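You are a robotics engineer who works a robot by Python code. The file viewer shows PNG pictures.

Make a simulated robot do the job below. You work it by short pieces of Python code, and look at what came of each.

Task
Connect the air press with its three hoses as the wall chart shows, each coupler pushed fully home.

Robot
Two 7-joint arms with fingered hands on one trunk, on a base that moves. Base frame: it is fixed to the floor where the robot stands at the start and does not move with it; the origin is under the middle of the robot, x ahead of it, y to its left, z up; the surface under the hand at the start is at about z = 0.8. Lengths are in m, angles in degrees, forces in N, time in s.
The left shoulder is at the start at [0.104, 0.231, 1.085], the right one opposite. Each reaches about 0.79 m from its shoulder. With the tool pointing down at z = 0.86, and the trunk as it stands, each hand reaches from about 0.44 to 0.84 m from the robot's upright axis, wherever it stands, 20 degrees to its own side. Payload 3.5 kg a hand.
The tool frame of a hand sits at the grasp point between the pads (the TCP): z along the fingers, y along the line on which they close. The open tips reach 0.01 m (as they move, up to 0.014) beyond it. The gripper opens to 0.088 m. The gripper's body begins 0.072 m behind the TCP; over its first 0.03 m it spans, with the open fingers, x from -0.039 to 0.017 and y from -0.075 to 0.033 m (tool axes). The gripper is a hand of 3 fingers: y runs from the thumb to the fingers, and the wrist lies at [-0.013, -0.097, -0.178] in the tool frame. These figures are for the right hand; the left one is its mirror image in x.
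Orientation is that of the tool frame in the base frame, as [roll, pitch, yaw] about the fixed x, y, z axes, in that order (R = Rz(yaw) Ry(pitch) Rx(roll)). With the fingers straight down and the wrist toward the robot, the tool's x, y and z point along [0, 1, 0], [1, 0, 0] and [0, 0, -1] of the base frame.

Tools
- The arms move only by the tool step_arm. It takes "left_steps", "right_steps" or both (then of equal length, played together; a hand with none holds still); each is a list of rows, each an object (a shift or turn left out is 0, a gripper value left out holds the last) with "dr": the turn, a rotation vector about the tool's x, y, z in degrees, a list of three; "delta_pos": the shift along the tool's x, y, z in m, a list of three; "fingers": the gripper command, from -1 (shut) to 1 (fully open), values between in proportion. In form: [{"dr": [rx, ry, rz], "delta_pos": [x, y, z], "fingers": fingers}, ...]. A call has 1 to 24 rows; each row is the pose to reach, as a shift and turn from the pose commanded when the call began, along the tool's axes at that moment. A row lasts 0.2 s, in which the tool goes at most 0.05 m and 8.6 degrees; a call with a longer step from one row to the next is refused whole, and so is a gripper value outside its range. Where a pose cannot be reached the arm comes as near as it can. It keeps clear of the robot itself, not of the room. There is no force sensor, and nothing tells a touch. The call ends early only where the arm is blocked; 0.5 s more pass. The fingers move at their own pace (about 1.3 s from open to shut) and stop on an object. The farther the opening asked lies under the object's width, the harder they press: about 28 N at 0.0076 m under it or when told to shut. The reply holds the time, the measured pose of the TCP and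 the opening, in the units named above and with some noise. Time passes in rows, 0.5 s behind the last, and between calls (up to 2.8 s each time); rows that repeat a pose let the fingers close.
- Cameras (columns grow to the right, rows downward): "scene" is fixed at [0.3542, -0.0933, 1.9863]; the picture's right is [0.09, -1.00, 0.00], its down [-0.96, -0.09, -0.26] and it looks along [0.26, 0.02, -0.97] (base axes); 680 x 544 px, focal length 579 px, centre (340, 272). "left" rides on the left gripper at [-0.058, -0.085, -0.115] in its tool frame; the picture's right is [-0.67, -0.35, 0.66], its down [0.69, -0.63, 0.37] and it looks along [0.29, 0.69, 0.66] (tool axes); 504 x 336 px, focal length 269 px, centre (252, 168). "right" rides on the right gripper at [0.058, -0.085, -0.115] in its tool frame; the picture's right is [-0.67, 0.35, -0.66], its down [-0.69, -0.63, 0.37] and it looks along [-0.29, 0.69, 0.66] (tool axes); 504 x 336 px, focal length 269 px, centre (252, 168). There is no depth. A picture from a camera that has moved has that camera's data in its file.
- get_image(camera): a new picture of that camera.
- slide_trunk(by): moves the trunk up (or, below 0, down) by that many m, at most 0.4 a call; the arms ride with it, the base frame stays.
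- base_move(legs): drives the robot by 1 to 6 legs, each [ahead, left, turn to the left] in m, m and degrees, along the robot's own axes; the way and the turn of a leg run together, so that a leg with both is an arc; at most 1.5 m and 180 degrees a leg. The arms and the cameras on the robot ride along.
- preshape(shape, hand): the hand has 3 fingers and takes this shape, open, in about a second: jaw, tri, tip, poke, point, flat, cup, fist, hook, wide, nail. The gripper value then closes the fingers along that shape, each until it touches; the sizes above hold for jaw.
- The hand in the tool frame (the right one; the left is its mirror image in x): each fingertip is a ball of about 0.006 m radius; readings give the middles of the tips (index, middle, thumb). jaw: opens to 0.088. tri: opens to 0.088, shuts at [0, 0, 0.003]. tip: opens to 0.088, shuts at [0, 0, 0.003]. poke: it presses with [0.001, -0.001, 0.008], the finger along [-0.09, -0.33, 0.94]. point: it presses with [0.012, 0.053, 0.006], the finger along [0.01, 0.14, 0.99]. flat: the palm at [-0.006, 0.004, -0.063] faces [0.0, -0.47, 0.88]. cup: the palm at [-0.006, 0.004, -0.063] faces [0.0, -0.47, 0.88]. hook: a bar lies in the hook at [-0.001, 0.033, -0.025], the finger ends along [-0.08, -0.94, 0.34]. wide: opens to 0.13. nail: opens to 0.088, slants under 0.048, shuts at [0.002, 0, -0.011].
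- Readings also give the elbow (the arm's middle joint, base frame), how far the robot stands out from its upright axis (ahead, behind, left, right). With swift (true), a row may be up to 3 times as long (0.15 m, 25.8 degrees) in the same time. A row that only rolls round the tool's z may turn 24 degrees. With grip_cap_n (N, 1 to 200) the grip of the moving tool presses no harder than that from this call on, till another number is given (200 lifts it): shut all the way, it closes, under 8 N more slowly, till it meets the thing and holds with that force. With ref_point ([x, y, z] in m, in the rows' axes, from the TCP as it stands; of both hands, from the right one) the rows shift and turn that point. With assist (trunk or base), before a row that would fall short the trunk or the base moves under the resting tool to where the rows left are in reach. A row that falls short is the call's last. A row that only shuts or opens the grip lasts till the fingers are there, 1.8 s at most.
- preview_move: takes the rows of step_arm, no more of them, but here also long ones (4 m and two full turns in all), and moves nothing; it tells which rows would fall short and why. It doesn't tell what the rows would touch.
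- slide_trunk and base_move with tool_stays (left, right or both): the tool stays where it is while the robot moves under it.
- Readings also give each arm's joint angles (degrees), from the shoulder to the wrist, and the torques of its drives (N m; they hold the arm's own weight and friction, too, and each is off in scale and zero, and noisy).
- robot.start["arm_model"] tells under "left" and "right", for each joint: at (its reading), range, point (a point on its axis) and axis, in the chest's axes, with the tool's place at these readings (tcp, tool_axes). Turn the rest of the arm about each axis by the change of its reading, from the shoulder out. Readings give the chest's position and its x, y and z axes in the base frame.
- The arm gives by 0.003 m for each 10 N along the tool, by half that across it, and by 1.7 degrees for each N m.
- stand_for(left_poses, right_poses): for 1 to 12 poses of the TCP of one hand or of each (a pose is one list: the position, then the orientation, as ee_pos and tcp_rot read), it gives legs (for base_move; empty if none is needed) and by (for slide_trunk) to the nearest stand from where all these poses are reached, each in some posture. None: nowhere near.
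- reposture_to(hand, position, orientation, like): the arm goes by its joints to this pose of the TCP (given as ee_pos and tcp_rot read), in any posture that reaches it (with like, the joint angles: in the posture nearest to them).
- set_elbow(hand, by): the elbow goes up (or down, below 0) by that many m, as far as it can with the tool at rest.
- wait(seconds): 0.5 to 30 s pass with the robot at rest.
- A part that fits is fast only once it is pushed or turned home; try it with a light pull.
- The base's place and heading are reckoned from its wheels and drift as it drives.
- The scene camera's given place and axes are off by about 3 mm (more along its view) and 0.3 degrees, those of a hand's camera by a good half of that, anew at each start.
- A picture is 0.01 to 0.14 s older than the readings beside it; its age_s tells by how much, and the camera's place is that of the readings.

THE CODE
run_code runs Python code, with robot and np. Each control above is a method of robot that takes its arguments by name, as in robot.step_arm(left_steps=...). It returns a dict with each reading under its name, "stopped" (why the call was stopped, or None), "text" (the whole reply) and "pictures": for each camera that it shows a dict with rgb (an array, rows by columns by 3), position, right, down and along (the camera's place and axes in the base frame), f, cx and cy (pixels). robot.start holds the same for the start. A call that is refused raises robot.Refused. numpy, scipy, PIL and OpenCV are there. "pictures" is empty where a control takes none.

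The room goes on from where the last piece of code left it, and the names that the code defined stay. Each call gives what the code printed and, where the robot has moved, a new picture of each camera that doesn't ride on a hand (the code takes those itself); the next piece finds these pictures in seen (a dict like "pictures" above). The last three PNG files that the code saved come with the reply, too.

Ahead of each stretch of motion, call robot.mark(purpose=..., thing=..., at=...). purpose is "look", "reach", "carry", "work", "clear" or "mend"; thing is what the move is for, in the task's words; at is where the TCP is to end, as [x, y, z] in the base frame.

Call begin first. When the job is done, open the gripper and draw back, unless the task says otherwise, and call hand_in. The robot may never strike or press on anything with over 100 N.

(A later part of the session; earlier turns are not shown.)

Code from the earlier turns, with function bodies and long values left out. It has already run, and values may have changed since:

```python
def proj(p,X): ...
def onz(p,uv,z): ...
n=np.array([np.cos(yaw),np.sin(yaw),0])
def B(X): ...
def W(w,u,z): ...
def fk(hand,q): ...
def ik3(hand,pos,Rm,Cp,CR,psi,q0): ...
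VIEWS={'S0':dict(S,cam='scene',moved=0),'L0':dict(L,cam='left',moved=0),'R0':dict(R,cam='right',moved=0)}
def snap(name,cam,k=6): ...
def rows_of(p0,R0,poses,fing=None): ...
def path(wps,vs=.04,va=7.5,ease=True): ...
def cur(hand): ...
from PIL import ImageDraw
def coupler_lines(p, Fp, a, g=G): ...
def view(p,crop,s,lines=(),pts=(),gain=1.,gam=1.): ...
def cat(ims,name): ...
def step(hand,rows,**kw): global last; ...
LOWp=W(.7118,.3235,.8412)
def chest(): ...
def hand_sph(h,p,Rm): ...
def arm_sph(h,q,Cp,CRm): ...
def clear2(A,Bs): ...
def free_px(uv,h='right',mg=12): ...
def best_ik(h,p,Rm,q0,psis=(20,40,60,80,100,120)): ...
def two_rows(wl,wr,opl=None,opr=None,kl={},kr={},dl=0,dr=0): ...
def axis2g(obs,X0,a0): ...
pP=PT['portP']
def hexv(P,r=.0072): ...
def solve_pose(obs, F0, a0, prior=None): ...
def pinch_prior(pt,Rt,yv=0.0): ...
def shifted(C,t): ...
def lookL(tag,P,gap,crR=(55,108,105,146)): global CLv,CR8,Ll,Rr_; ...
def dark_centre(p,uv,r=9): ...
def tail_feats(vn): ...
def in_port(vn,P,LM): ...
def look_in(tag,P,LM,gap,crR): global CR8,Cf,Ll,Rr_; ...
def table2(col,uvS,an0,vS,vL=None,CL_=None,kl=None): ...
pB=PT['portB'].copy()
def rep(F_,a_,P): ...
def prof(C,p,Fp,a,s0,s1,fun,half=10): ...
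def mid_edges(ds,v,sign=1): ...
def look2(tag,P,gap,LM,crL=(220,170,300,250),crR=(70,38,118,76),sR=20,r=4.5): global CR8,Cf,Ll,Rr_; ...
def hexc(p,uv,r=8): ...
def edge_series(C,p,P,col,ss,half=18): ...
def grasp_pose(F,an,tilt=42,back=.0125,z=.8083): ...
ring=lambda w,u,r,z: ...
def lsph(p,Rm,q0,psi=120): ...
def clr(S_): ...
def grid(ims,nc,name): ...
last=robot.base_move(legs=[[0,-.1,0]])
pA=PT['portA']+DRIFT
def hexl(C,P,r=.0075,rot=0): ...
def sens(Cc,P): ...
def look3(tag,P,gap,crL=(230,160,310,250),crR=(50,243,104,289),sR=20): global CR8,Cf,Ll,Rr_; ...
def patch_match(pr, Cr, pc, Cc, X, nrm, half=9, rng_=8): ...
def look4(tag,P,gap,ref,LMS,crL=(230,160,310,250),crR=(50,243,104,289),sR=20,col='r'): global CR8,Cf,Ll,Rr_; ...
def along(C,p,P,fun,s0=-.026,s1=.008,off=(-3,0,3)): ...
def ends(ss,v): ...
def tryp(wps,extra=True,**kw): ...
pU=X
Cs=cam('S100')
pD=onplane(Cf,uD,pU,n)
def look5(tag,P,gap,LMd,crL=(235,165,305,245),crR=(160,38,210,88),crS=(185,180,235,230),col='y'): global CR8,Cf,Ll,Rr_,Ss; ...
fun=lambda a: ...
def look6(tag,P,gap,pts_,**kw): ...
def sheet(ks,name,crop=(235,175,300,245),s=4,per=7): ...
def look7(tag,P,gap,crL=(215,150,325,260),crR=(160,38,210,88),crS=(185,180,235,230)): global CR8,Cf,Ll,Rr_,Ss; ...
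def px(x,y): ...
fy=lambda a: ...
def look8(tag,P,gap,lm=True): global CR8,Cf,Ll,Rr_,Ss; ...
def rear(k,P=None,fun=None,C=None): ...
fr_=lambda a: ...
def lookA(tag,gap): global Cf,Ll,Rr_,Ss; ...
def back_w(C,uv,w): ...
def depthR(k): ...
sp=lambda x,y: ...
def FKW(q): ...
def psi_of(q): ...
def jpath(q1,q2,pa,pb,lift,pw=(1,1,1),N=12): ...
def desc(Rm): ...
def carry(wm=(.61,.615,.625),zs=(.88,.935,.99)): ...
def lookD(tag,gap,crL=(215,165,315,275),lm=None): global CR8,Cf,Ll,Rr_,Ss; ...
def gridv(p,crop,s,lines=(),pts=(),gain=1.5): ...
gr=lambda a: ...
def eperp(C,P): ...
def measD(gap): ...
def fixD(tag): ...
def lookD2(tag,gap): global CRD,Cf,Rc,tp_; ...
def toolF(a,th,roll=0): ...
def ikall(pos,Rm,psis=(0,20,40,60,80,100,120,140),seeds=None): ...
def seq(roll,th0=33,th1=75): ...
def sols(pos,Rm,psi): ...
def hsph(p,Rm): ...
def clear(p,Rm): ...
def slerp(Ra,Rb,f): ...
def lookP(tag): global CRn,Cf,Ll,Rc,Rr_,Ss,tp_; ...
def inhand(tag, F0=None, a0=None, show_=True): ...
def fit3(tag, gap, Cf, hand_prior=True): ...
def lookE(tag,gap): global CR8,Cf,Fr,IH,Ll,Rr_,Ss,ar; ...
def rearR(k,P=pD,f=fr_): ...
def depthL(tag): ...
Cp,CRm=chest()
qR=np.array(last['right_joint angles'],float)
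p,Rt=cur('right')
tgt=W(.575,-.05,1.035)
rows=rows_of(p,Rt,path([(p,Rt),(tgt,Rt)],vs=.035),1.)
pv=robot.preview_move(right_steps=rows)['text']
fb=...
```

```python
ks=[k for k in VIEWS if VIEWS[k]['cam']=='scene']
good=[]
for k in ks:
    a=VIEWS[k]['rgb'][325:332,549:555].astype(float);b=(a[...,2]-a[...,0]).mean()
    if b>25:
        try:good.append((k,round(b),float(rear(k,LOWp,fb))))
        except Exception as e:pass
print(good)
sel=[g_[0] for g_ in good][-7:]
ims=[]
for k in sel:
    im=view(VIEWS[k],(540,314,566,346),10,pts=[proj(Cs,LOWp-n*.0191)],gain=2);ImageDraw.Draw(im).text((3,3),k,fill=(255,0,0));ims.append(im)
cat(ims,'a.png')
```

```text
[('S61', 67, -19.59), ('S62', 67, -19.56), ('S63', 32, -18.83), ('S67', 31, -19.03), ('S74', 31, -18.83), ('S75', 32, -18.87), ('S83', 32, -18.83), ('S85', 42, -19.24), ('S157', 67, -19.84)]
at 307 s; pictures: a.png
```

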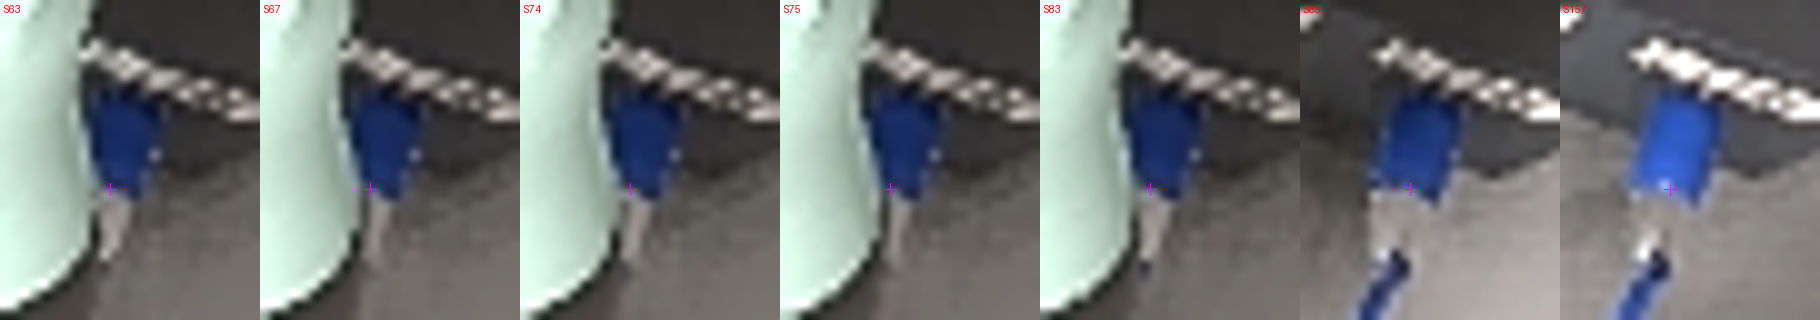

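```python
print({k:float(rear('S157',P,f)) for k,P,f in (('DOWN',pD,fr_),('UP',pU,fy),('B',pB,fy),('A',pA,fr_),('P',pP,fb),('LOW',LOWp,fb))})
view(VIEWS['S157'],(160,50,670,400),3,gain=1.4).save('a.png')
```

```text
{'DOWN': -20.31, 'UP': -20.21, 'B': -20.01, 'A': -19.85, 'P': -19.67, 'LOW': -19.84}
at 307 s; pictures: a.png
```

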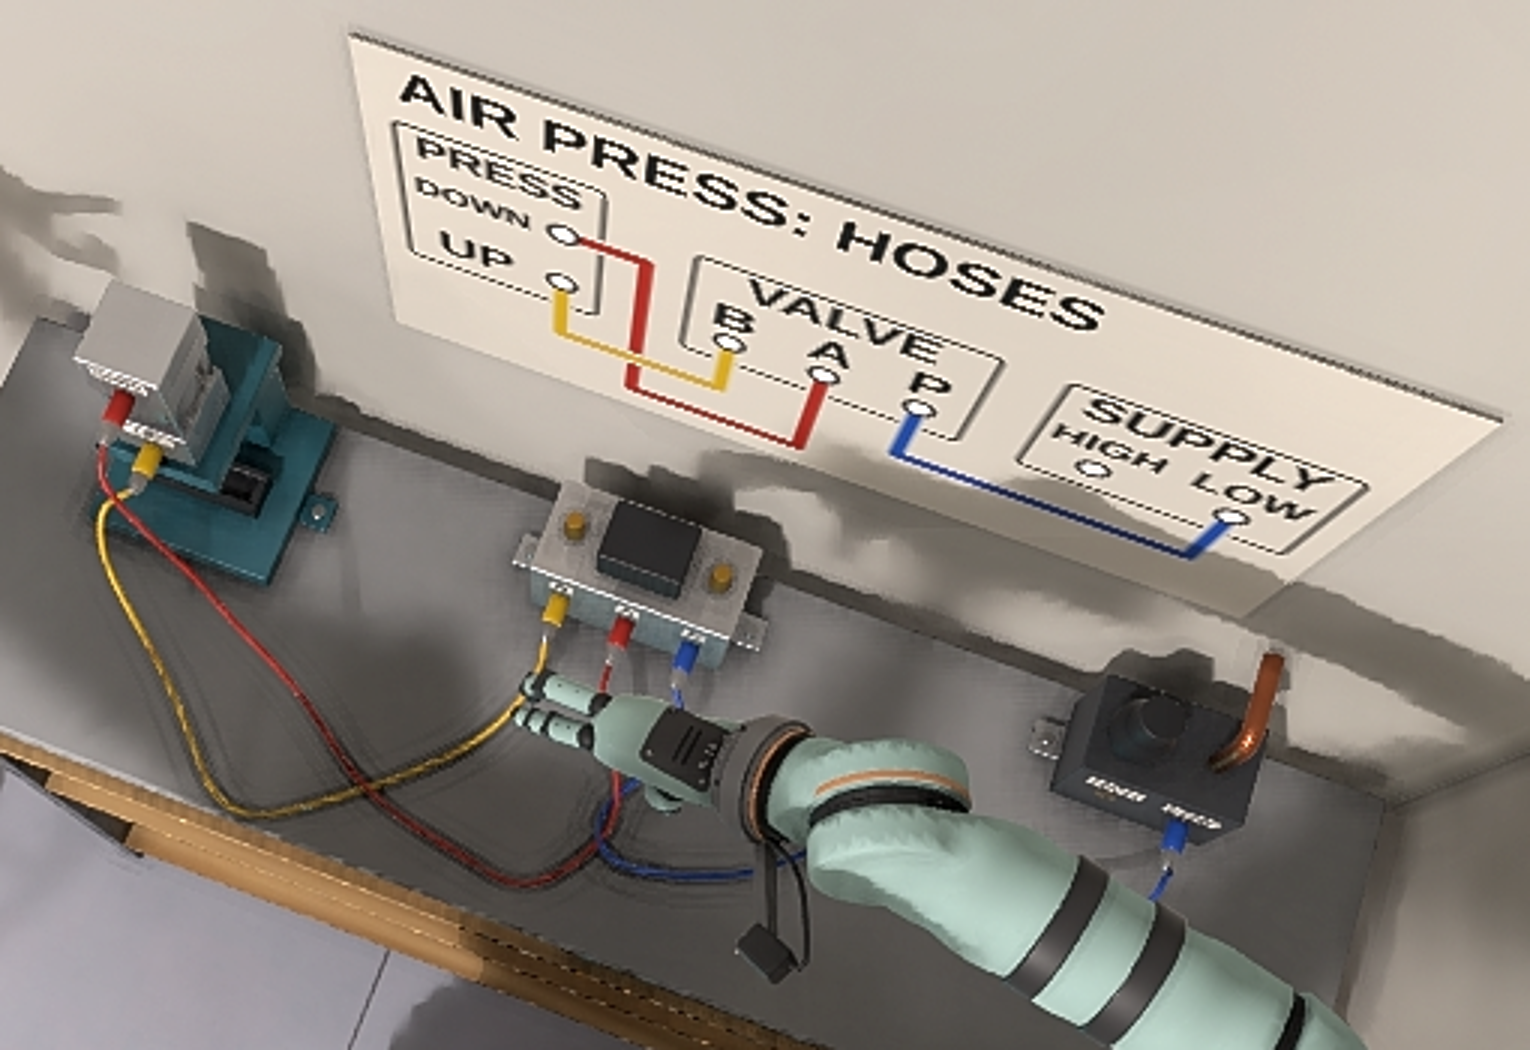

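Request:
hand_in()

```text
Handed in.
```

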